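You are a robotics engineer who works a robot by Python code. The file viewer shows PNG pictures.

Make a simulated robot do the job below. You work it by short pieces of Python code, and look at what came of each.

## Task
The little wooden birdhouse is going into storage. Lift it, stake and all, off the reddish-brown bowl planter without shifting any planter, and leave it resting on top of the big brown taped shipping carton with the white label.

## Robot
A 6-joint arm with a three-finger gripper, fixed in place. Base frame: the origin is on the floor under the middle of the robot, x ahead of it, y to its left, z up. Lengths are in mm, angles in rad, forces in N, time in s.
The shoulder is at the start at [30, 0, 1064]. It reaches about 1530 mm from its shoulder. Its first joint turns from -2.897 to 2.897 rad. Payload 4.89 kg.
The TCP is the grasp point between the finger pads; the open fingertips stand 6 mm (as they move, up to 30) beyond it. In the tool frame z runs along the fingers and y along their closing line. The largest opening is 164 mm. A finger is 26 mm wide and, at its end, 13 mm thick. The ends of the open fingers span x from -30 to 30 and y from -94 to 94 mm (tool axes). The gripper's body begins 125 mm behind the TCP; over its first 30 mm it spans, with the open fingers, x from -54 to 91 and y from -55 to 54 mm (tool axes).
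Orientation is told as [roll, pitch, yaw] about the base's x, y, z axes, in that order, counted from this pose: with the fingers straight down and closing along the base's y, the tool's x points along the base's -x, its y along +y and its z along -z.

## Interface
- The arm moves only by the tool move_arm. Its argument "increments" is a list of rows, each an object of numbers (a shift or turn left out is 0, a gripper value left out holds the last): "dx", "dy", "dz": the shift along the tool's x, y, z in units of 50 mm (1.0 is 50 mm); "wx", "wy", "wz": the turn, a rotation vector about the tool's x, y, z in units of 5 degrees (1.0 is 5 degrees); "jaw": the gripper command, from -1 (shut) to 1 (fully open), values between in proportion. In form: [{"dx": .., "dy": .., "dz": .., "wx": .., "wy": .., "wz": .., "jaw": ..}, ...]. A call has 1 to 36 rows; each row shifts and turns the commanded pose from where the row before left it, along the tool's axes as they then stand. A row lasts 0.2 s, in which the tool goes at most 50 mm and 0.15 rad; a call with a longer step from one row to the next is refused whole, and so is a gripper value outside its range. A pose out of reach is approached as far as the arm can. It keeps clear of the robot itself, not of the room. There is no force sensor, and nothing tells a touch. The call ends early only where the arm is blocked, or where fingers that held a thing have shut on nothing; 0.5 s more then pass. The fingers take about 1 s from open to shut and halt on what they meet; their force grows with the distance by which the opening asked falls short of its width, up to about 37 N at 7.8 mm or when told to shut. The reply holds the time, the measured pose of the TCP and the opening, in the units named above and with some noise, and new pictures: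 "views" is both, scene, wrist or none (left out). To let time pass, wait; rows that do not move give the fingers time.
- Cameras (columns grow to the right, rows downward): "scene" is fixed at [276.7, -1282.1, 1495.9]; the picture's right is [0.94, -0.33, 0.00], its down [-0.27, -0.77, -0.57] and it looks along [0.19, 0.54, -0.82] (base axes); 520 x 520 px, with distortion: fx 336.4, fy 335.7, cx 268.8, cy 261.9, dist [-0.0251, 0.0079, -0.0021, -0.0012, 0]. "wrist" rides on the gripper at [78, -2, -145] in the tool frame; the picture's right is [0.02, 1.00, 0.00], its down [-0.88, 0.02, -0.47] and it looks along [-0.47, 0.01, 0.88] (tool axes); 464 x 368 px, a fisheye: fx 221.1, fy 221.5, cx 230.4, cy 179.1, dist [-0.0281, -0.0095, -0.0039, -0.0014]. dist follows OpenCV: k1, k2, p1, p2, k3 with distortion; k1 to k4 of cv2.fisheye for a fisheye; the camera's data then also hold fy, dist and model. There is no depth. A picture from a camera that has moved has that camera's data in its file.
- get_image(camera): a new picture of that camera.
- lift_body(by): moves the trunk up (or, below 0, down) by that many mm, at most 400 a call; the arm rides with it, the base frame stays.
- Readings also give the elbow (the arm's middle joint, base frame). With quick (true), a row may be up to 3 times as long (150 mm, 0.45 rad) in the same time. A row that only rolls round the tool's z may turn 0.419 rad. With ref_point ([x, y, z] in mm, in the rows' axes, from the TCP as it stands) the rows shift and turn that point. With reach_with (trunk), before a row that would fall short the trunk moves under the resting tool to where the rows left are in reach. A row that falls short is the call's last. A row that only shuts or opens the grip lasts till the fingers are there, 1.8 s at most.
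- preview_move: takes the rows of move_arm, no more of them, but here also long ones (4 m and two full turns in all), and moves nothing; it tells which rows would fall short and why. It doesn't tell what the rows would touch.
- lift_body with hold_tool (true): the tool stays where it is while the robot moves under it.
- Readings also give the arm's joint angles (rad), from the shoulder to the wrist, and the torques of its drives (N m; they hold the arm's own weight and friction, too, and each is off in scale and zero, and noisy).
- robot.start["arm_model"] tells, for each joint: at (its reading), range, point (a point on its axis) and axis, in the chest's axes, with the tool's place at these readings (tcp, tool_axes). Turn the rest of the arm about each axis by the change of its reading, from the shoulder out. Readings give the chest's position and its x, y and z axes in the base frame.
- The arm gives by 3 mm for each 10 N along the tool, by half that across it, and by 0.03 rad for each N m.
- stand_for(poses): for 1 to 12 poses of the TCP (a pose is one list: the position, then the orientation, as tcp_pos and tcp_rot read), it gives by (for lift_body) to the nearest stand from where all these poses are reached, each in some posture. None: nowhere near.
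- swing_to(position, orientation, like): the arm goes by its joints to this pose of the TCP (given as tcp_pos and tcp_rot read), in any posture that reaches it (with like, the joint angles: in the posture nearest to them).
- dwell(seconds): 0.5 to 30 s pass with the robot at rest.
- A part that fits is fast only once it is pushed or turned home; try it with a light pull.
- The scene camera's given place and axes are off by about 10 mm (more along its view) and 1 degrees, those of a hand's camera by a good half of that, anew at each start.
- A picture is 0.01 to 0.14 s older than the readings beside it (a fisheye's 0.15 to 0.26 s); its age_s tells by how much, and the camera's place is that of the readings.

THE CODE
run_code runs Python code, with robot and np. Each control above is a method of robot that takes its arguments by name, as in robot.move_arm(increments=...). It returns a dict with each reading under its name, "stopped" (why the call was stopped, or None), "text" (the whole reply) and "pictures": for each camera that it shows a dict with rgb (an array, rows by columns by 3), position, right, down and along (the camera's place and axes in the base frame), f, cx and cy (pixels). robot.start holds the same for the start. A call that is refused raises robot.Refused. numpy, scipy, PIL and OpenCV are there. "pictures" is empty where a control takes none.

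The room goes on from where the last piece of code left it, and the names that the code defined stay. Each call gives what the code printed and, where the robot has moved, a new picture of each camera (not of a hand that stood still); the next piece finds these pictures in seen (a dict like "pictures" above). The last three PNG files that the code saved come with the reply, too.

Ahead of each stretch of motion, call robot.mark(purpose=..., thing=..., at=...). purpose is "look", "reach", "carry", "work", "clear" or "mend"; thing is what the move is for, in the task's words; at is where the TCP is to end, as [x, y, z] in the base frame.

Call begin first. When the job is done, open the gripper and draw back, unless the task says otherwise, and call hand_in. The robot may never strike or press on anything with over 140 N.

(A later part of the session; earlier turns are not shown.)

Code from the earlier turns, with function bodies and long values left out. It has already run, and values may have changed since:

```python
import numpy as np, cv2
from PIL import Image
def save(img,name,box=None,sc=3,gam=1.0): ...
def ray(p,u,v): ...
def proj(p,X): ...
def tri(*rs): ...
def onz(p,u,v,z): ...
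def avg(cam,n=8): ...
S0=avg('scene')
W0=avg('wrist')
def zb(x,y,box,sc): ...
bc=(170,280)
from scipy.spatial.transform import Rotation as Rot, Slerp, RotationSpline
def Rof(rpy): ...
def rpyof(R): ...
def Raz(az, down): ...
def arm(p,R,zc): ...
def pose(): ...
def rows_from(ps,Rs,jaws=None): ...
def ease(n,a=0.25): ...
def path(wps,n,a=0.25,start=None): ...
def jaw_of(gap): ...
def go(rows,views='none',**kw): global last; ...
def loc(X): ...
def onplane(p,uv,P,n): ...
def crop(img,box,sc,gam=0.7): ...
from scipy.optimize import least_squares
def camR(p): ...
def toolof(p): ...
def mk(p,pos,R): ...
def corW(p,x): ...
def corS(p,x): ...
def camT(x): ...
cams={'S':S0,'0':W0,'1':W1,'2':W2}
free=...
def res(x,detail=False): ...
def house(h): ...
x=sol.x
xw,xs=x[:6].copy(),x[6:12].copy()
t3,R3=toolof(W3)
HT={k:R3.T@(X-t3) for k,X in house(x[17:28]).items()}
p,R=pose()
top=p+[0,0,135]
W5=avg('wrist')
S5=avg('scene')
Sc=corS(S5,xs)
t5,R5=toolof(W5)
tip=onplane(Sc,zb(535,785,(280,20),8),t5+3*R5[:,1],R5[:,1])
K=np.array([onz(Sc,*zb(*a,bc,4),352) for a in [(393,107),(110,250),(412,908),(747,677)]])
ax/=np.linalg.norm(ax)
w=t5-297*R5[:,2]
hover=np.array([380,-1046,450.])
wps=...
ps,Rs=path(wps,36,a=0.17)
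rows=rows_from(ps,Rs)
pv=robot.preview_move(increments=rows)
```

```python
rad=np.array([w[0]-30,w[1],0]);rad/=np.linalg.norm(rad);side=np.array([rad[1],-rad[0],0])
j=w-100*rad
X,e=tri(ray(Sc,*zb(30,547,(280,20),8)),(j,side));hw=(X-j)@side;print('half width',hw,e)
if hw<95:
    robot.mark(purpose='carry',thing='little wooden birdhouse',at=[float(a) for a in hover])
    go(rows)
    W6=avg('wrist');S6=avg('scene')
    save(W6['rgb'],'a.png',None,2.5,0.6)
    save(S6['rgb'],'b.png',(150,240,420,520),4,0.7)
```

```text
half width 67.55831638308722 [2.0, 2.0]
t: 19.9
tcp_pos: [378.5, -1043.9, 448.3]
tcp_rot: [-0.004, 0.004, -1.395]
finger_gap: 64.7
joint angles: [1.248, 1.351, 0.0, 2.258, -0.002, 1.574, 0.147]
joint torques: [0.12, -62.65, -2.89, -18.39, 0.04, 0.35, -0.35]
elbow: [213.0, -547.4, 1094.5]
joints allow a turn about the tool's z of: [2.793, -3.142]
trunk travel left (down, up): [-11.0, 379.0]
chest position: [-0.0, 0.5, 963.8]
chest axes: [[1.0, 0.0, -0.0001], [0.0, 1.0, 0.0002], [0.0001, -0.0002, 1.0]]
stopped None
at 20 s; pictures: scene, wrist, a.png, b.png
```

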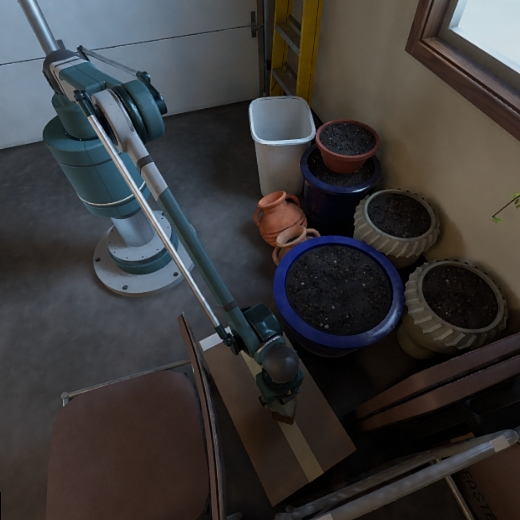

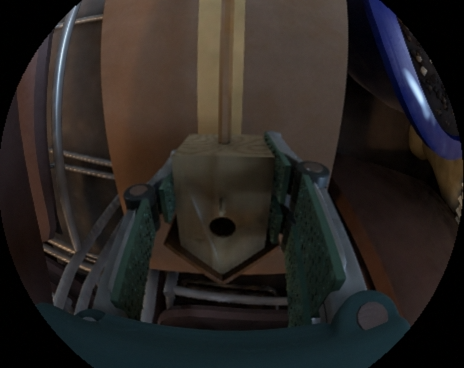

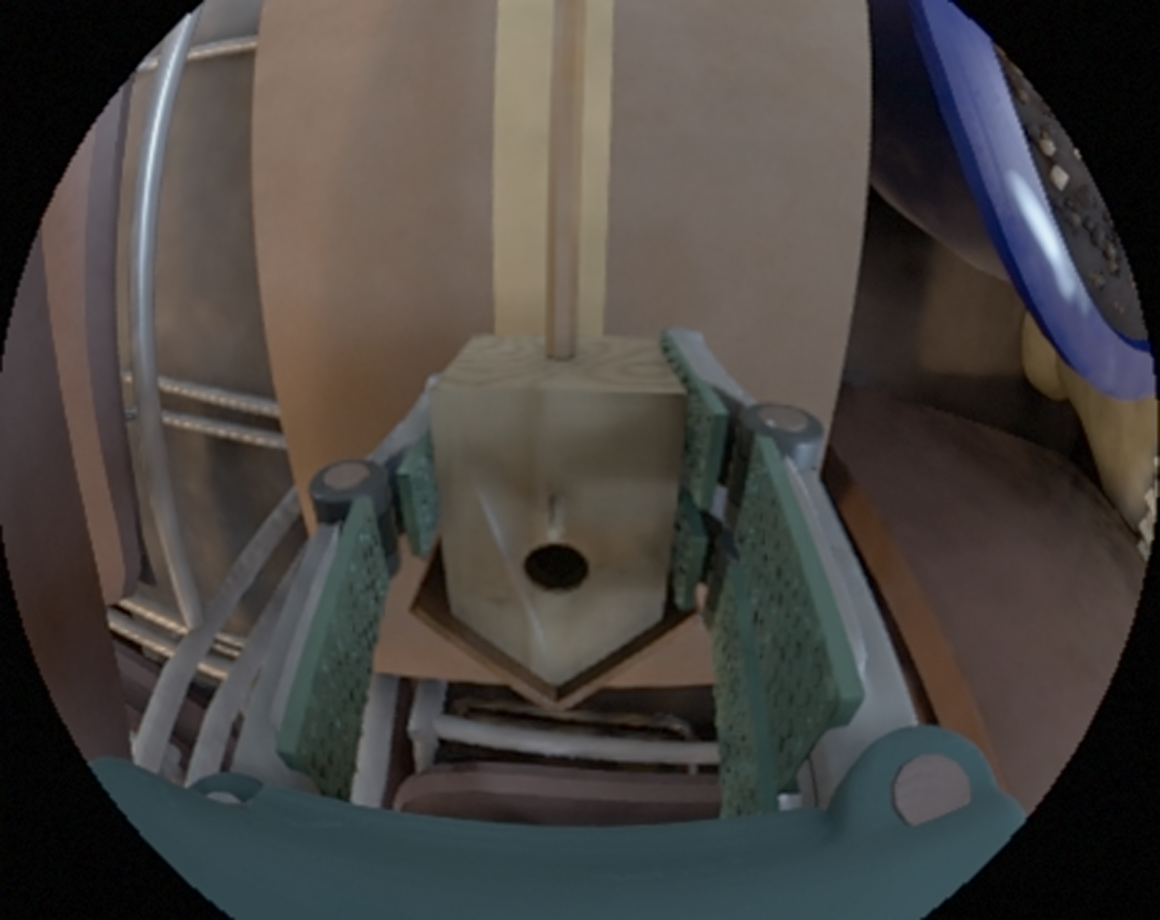

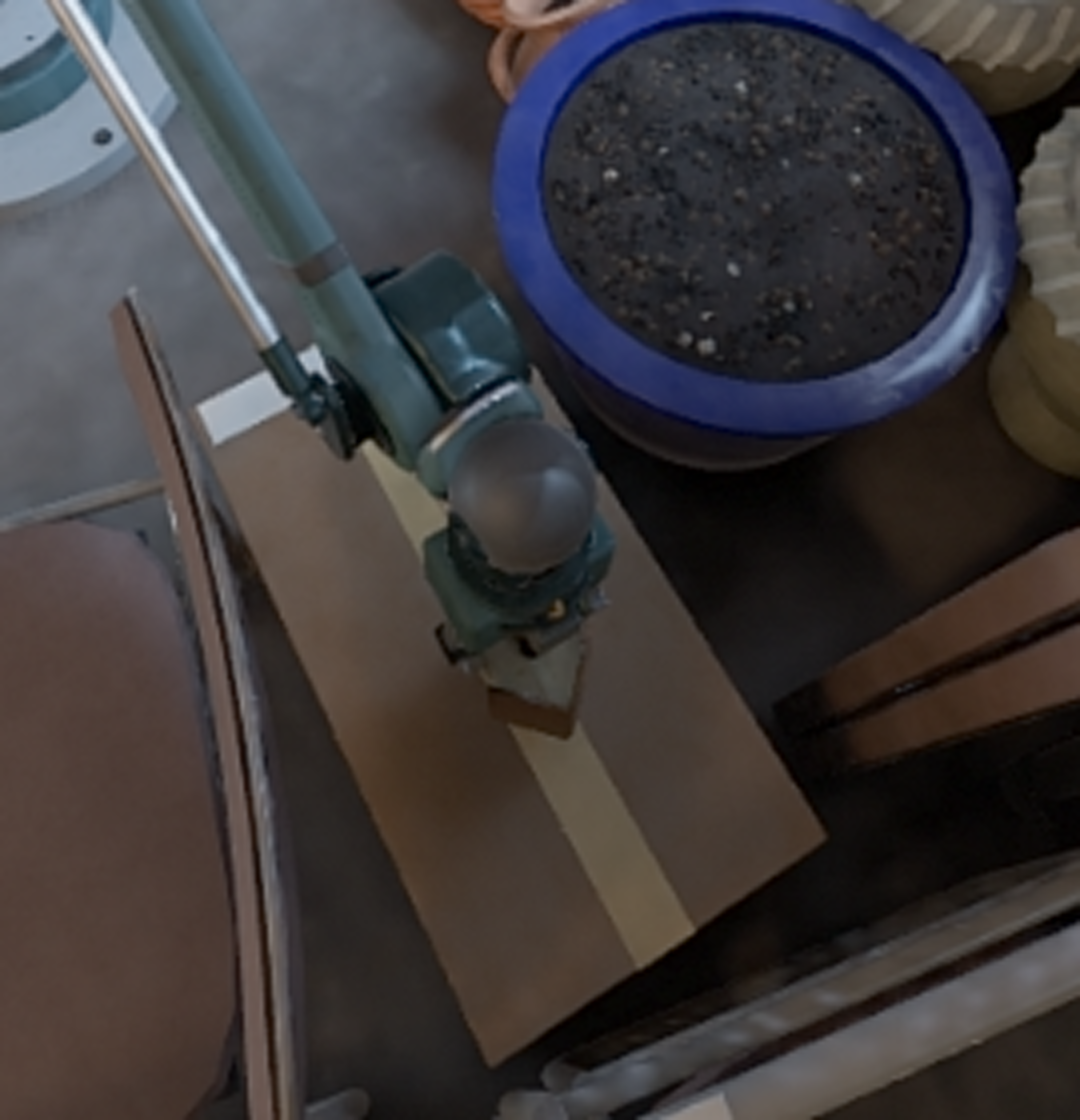

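```python
Wc=corW(W6,xw);lat=np.array([-ax[1],ax[0],0])
Lp=[(258,30),(251,150),(259,300),(283,440)];Rp=[(869,30),(870,150),(855,300),(836,420)];Fp=[(400,676),(480,684),(640,688),(700,686)]
for z in (342,347,352,357,362):
    f=lambda P,d:np.array([(onz(Wc,*zb(*q,(0,0),2.5),z)-K.mean(0))@d for q in P])
    print(z,f(Lp,lat),f(Rp,lat),'w wrist',f(Rp,lat).mean()-f(Lp,lat).mean(),'w scene',290.3*(Sc['position'][2]-z)/(Sc['position'][2]-352),'far',f(Fp,ax))
# house pose in tool frame now
ct=camT(xw);ob={'fb-':(431,387),'fb+':(686,392),'bb-':(474,335),'bb+':(653,339),'e-':(411,609),'e+':(704,620),'rf':(555,709)}
def rr(y): return np.concatenate([proj(ct,Rot.from_rotvec(np.radians(y[3:])).apply(HT[k])+y[:3])[0]-zb(*ob[k],(0,0),2.5) for k in ob])
so=least_squares(rr,np.zeros(6));print(so.x,so.fun)
print(toolof(W6)[0],rpyof(toolof(W6)[1]))
```

```text
342 [-149.98 -149.3  -149.63 -149.  ] [162.92 163.04 162.97 165.2 ] w wrist 313.0108645845555 w scene 292.8306174344926 far [291.48 292.24 292.28 292.54]
347 [-146.72 -146.06 -146.37 -145.75] [160.11 160.22 160.15 162.34] w wrist 306.931535689292 w scene 291.5653087172463 far [285.04 285.79 285.83 286.08]
352 [-143.45 -142.81 -143.12 -142.51] [157.3  157.4  157.34 159.49] w wrist 300.8522067940283 w scene 290.3 far [278.61 279.34 279.38 279.62]
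357 [-140.19 -139.56 -139.86 -139.27] [154.48 154.59 154.52 156.63] w wrist 294.7728778987647 w scene 289.03469128275367 far [272.17 272.89 272.93 273.17]
362 [-136.93 -136.31 -136.61 -136.02] [151.67 151.77 151.71 153.77] w wrist 288.69354900350106 w scene 287.7693825655074 far [265.73 266.44 266.47 266.71]
[-0.03  1.17  0.31 -0.24  0.61  0.25] [-0.27  0.15  0.4   0.21  0.68  0.09 -0.   -0.12 -0.47  0.28 -0.46 -1.01  0.14  0.4 ]
[  379.3  -1043.66   447.79] [-0.    0.   -1.39]
at 20 s; pictures: none, as the robot has not moved
```

```python
cams['6']=W6
free[8].append(('6',zb(1047,147,(0,0),2.5))) if False else None
free[9].append(('6',zb(1060,177,(0,0),2.5)))
Kpx=[zb(*a,bc,4) for a in [(393,107),(110,250),(412,908),(747,677)]]
n0=len(x)
def res2(y,detail=False):
    r=res(y[:n0]);cx,cy,cz,a,L,Wd=y[n0:]
    A=np.array([np.cos(np.radians(a)),np.sin(np.radians(a)),0]);B=np.array([-A[1],A[0],0]);c=np.array([cx,cy,cz])
    Q=np.array([c-L*A+Wd*B,c-L*A-Wd*B,c+L*A-Wd*B,c+L*A+Wd*B])
    s_=corS(S0,y[6:12]);w6=corW(W6,y[:6]);w0=corW(W0,y[:6])
    r1=(proj(s_,Q)-Kpx).ravel()/0.4
    f=lambda P,d:np.array([(onz(w6,*zb(*q,(0,0),2.5),cz)-c)@d for q in P])
    r2=np.r_[f(Lp,B)+Wd,f(Rp,B)-Wd,(f(Fp,A)-L)/2]/1.2
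    r3=np.r_[proj(w0,Q[0])[0]-zb(426,262,(0,0),6),proj(w0,Q[0]*[1,1,0])[0]-zb(706,277,(0,0),6)]/0.6
    r4=[(2*y[21]-65.7)/0.6]
    if detail: print(r1,r2,r3,r4,r[-6:],sep='\n')
    return np.r_[r,r1,r2,r3,r4]
s2=least_squares(res2,np.r_[x,358,-1012,355,-80,276,145],loss='soft_l1');y=s2.x;res2(y,True)
print('wrist',y[:6],'scene',y[6:12],'house',y[17:28],'carton',y[n0:],sep='\n')
HT2={k:R3.T@(X-t3) for k,X in house(y[17:28]).items()};print({k:HT2[k] for k in('bb-','eb-','rb')})
```

```text
[-0.43 -0.13 -1.01 -0.27  0.13 -0.59  0.86  0.28]
[ 0.27  0.38 -0.34 -0.32 -0.15 -0.01  0.    1.78 -0.16  0.12  0.12  0.21]
[-1.27  0.75 -0.1   1.37]
[np.float64(-2.6243383596275534)]
[ 0.25  0.19 -0.82  0.91 -0.25 -0.42]
wrist
[-2.51  4.95 -5.1  -0.04  0.39 -0.06]
scene
[ 9.37 14.45  7.6  -0.07  0.81  0.29]
house
[1087.39  -20.34  674.58   24.89   32.06   31.95   43.04   40.39   65.    107.27  160.39]
carton
[  364.44 -1006.32   359.59   -79.91   275.54   144.7 ]
{'bb-': array([ 20.46, -33.89,  39.47]), 'eb-': array([-45.06, -44.69,  42.34]), 'rb': array([-87.05,  -1.52,  38.82])}
at 20 s; pictures: none, as the robot has not moved
```

```python
place=np.array([377,-1054,401.])
ps,Rs=path([(place,Raz(-80,90))],8,a=0.45)
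rows=rows_from(ps,Rs)
pv=robot.preview_move(increments=rows);print(pv['text'])
if 'every row' in pv['text']:
    robot.mark(purpose='carry',thing='little wooden birdhouse',at=[float(a) for a in place])
    go(rows)
    W7=avg('wrist');S7=avg('scene')
    save(W7['rgb'],'a.png',None,2.5,0.6)
    save(S7['rgb'],'b.png',(150,240,420,520),4,0.7)
    print(toolof(W7)[0])
```

```text
every row is in reach
t: 22.0
tcp_pos: [376.8, -1054.1, 403.3]
tcp_rot: [-0.002, -0.008, -1.405]
finger_gap: 64.7
joint angles: [1.253, 1.424, 0.0, 2.265, -0.002, 1.562, 0.152]
joint torques: [1.87, -59.53, -3.96, -16.35, 0.58, 0.17, -0.35]
elbow: [213.8, -556.8, 1050.4]
joints allow a turn about the tool's z of: [2.793, -3.142]
trunk travel left (down, up): [-11.0, 379.0]
chest position: [-0.1, 0.8, 963.8]
chest axes: [[1.0, 0.0, 0.0001], [0.0, 1.0, -0.0002], [-0.0001, 0.0002, 1.0]]
stopped None
[  375.82 -1053.32   403.95]
at 22 s; pictures: scene, wrist, a.png, b.png
```

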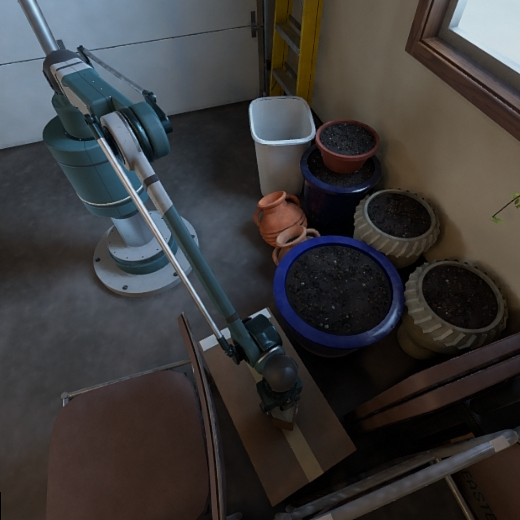

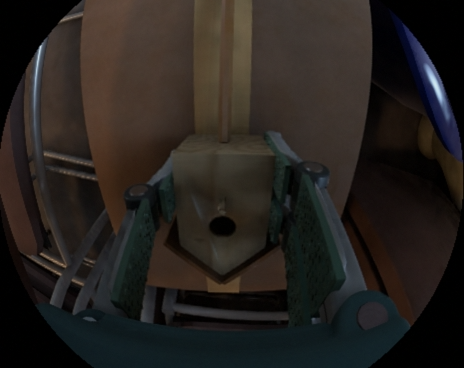

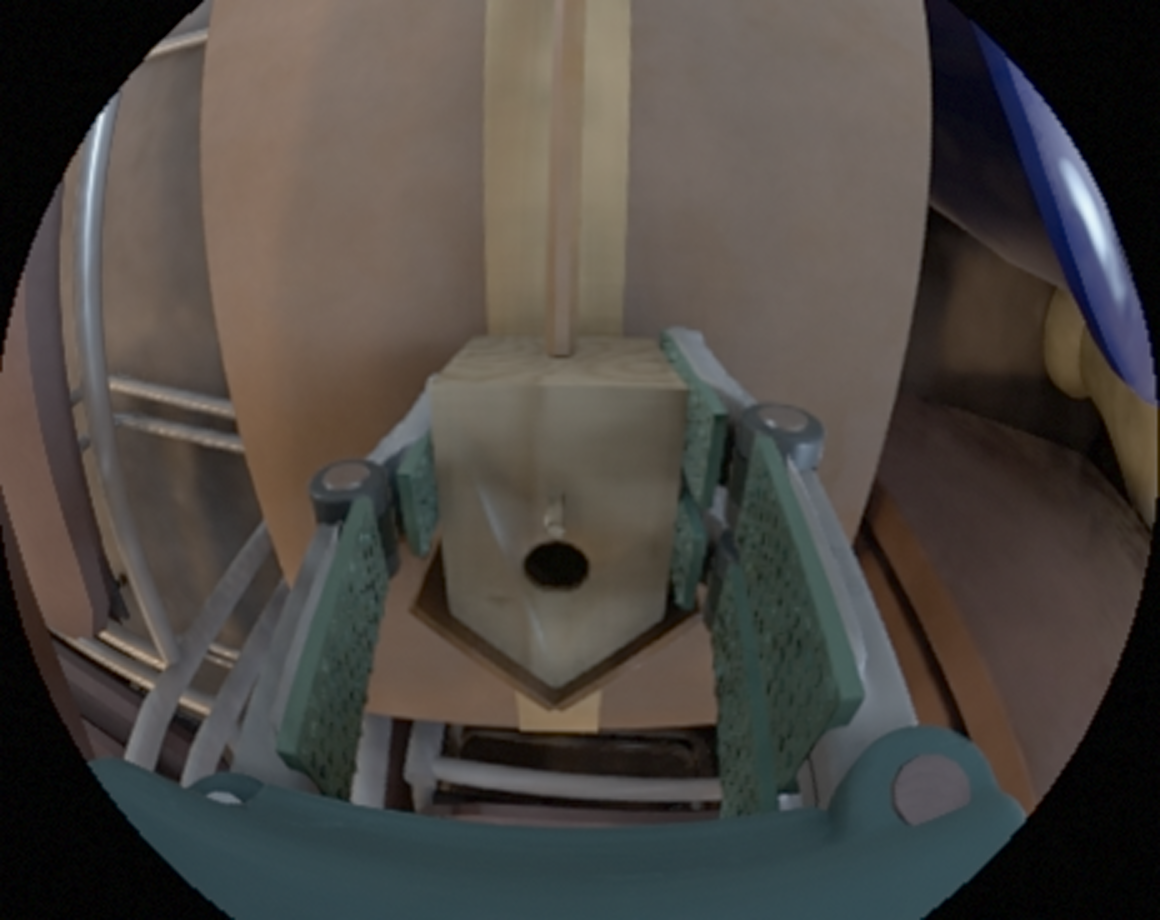

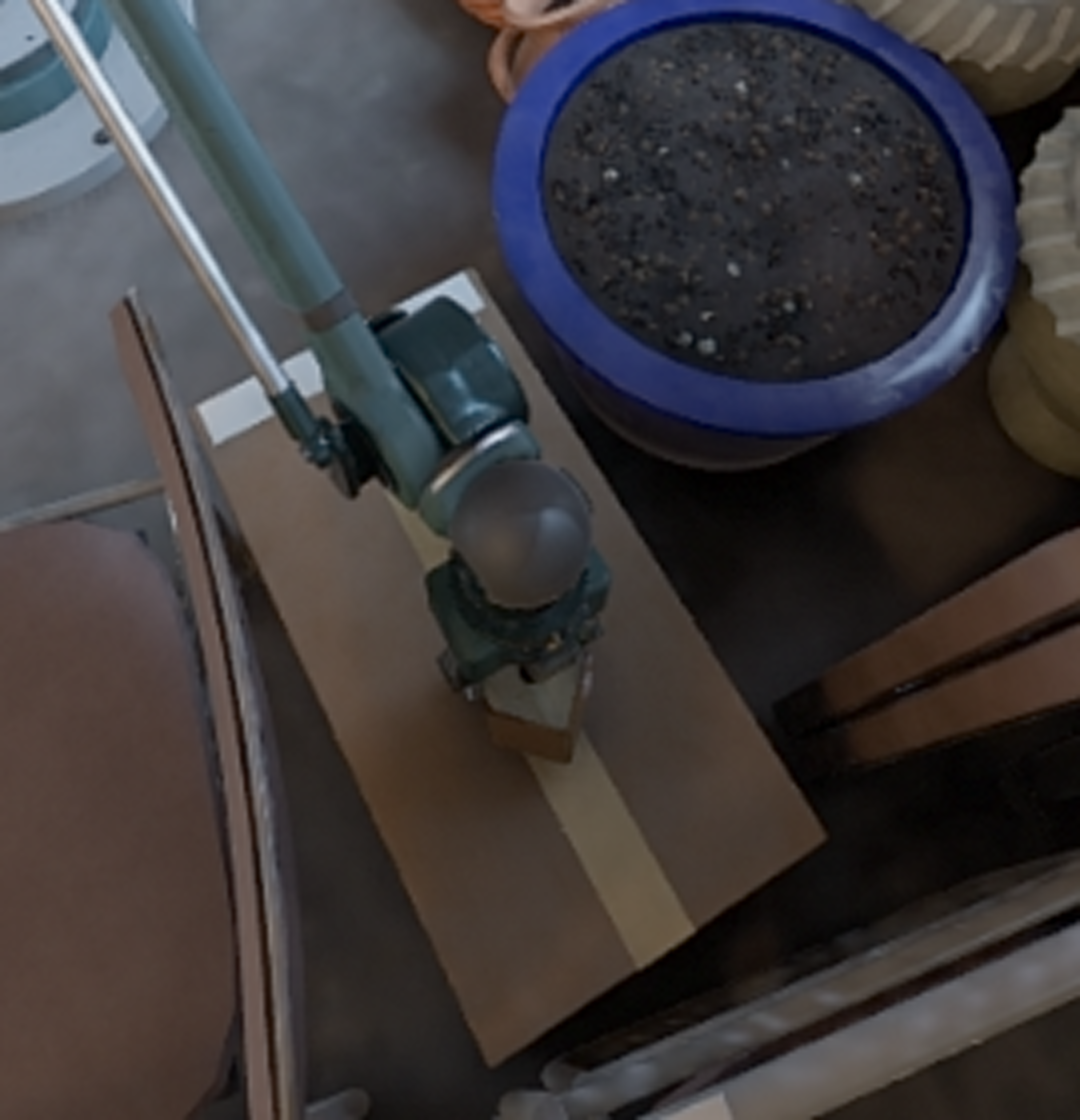

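```python
p,R=pose()
up=p+[0,0,210]
robot.mark(purpose='clear',thing='little wooden birdhouse',at=[float(a) for a in up])
ps,Rs=path([(up,R)],9,a=0.35)
rows=[{'jaw':jaw_of(120)}]+rows_from(ps,Rs,np.linspace(jaw_of(120),1,len(ps)))
go(rows)
W8=avg('wrist');S8=avg('scene')
save(W8['rgb'],'a.png',None,2.5,0.6)
save(S8['rgb'],'b.png',(150,240,420,520),4,0.7)
Image.fromarray(np.hstack([crop(S0['rgb'],(240,80,520,370),2.5),crop(S8['rgb'],(240,80,520,370),2.5)])).save('c.png')
g=lambda S,b:cv2.cvtColor(S['rgb'].astype(np.float32),cv2.COLOR_RGB2GRAY)[b[1]:b[3],b[0]:b[2]].copy()
for n,b in [('bowl',(316,135,380,195)),('urn1',(355,190,440,260)),('urn2',(410,260,505,350)),('big blue',(330,240,400,330)),('chair',(50,370,190,450)),('carton end',(260,440,360,510))]:
    print(n,np.round(cv2.phaseCorrelate(g(S0,b),g(S8,b))[0],2))
```

```text
t: 25.6
tcp_pos: [375.7, -1056.1, 613.7]
tcp_rot: [0.002, -0.004, -1.406]
finger_gap: 163.3
joint angles: [1.255, 1.164, 0.0, 2.128, 0.0, 1.567, 0.15]
joint torques: [1.44, -60.95, -3.53, -19.17, 0.13, 0.43, -0.29]
elbow: [196.9, -517.3, 1198.6]
joints allow a turn about the tool's z of: [2.793, -3.142]
trunk travel left (down, up): [-11.0, 379.0]
chest position: [-0.0, 0.6, 963.8]
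chest axes: [[1.0, 0.0, 0.0], [0.0, 1.0, 0.0], [0.0, 0.0, 1.0]]
stopped None
bowl [ 0.03 -0.04]
urn1 [ 0.01 -0.01]
urn2 [ 0.01 -0.01]
big blue [0.05 0.02]
chair [ 0.01 -0.05]
carton end [-0.02 -0.07]
at 26 s; pictures: scene, wrist, a.png, b.png, c.png
```

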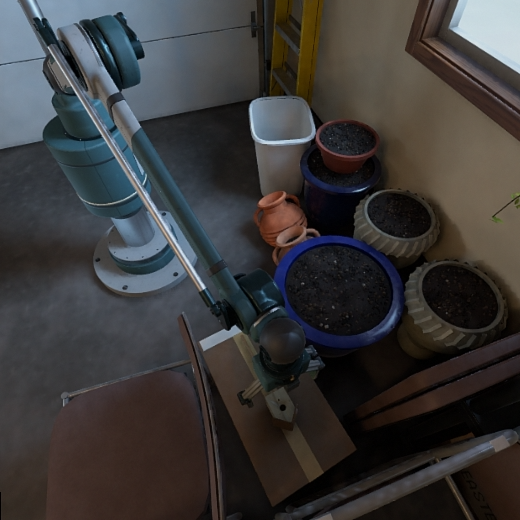

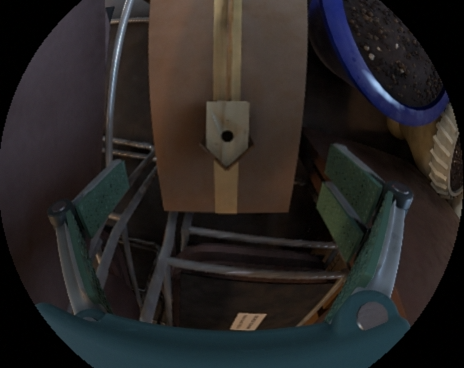

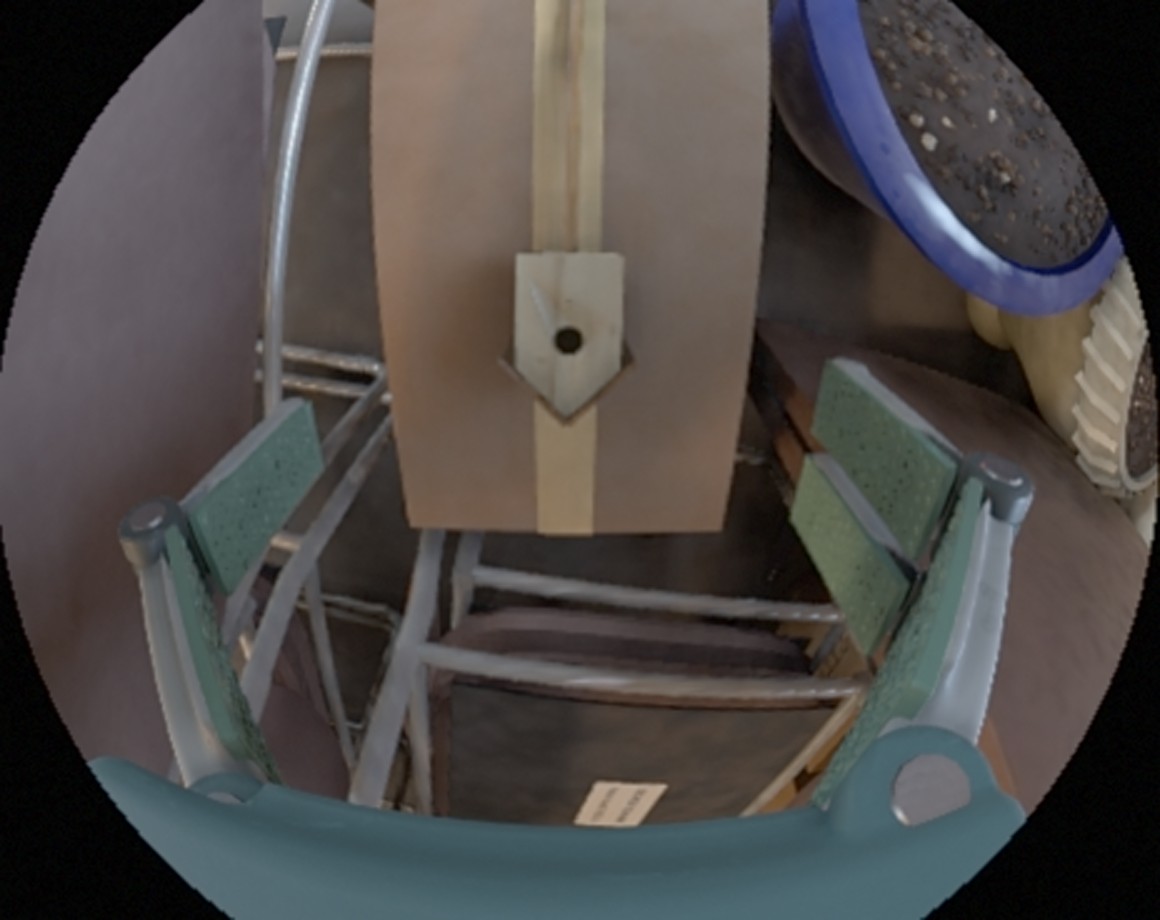

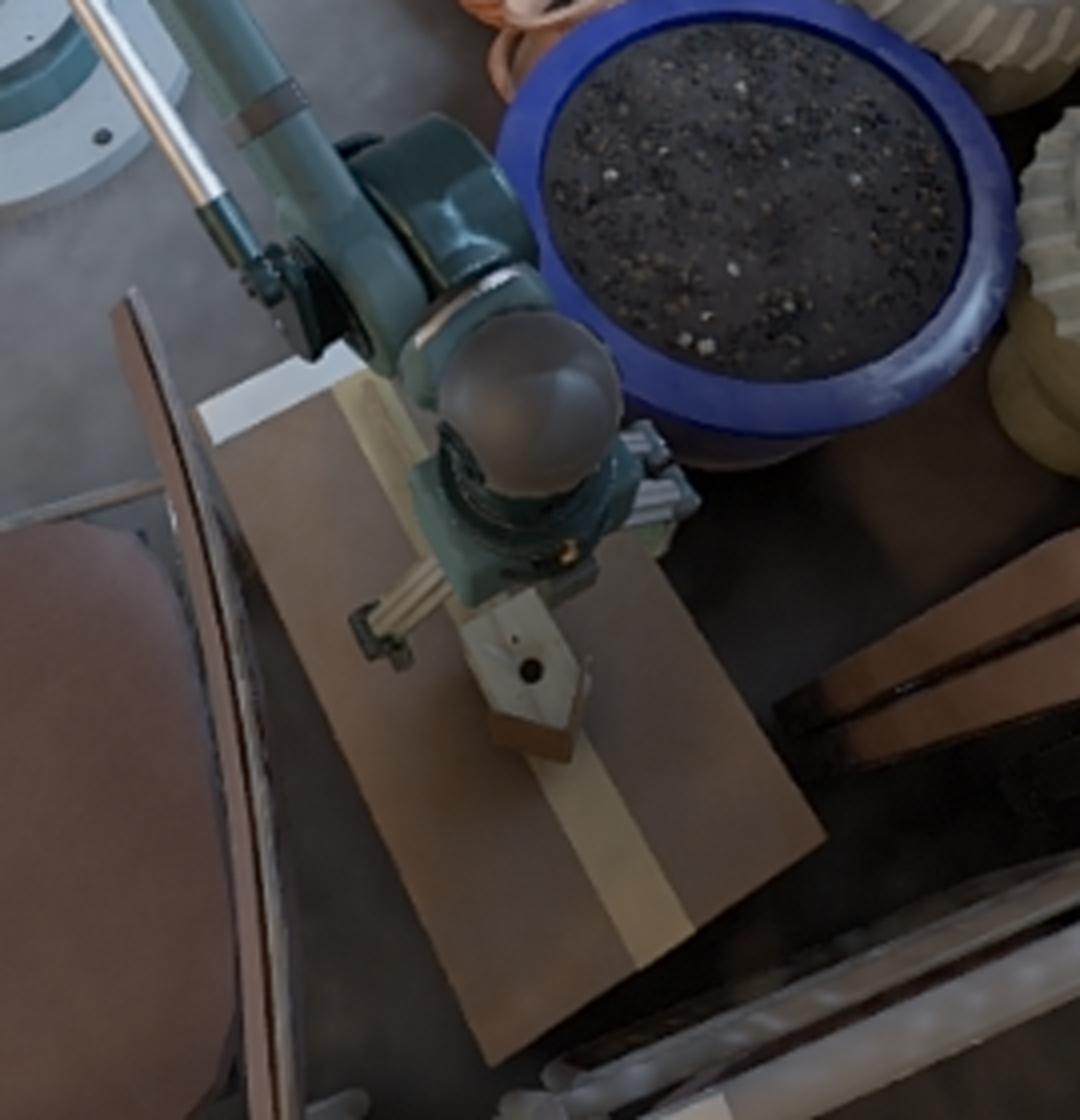

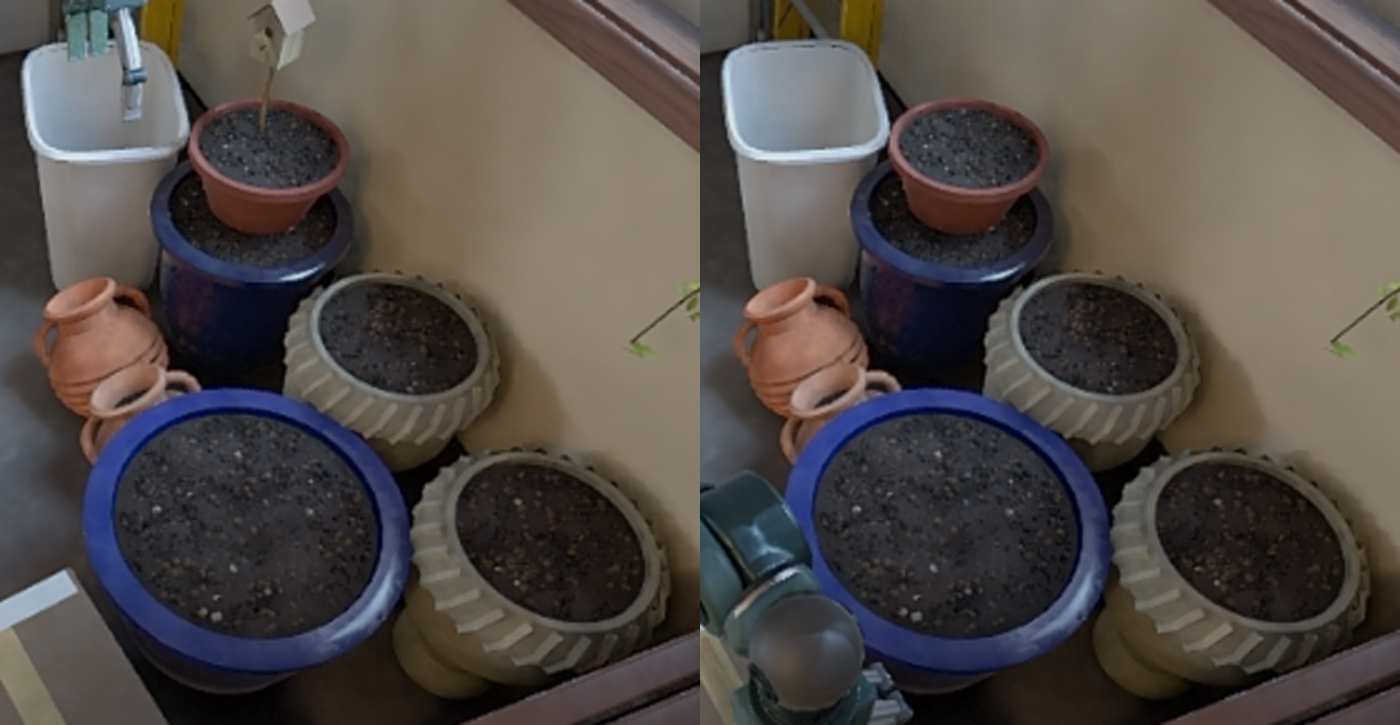

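Request:
hand_in()

```text
Handed in.
```

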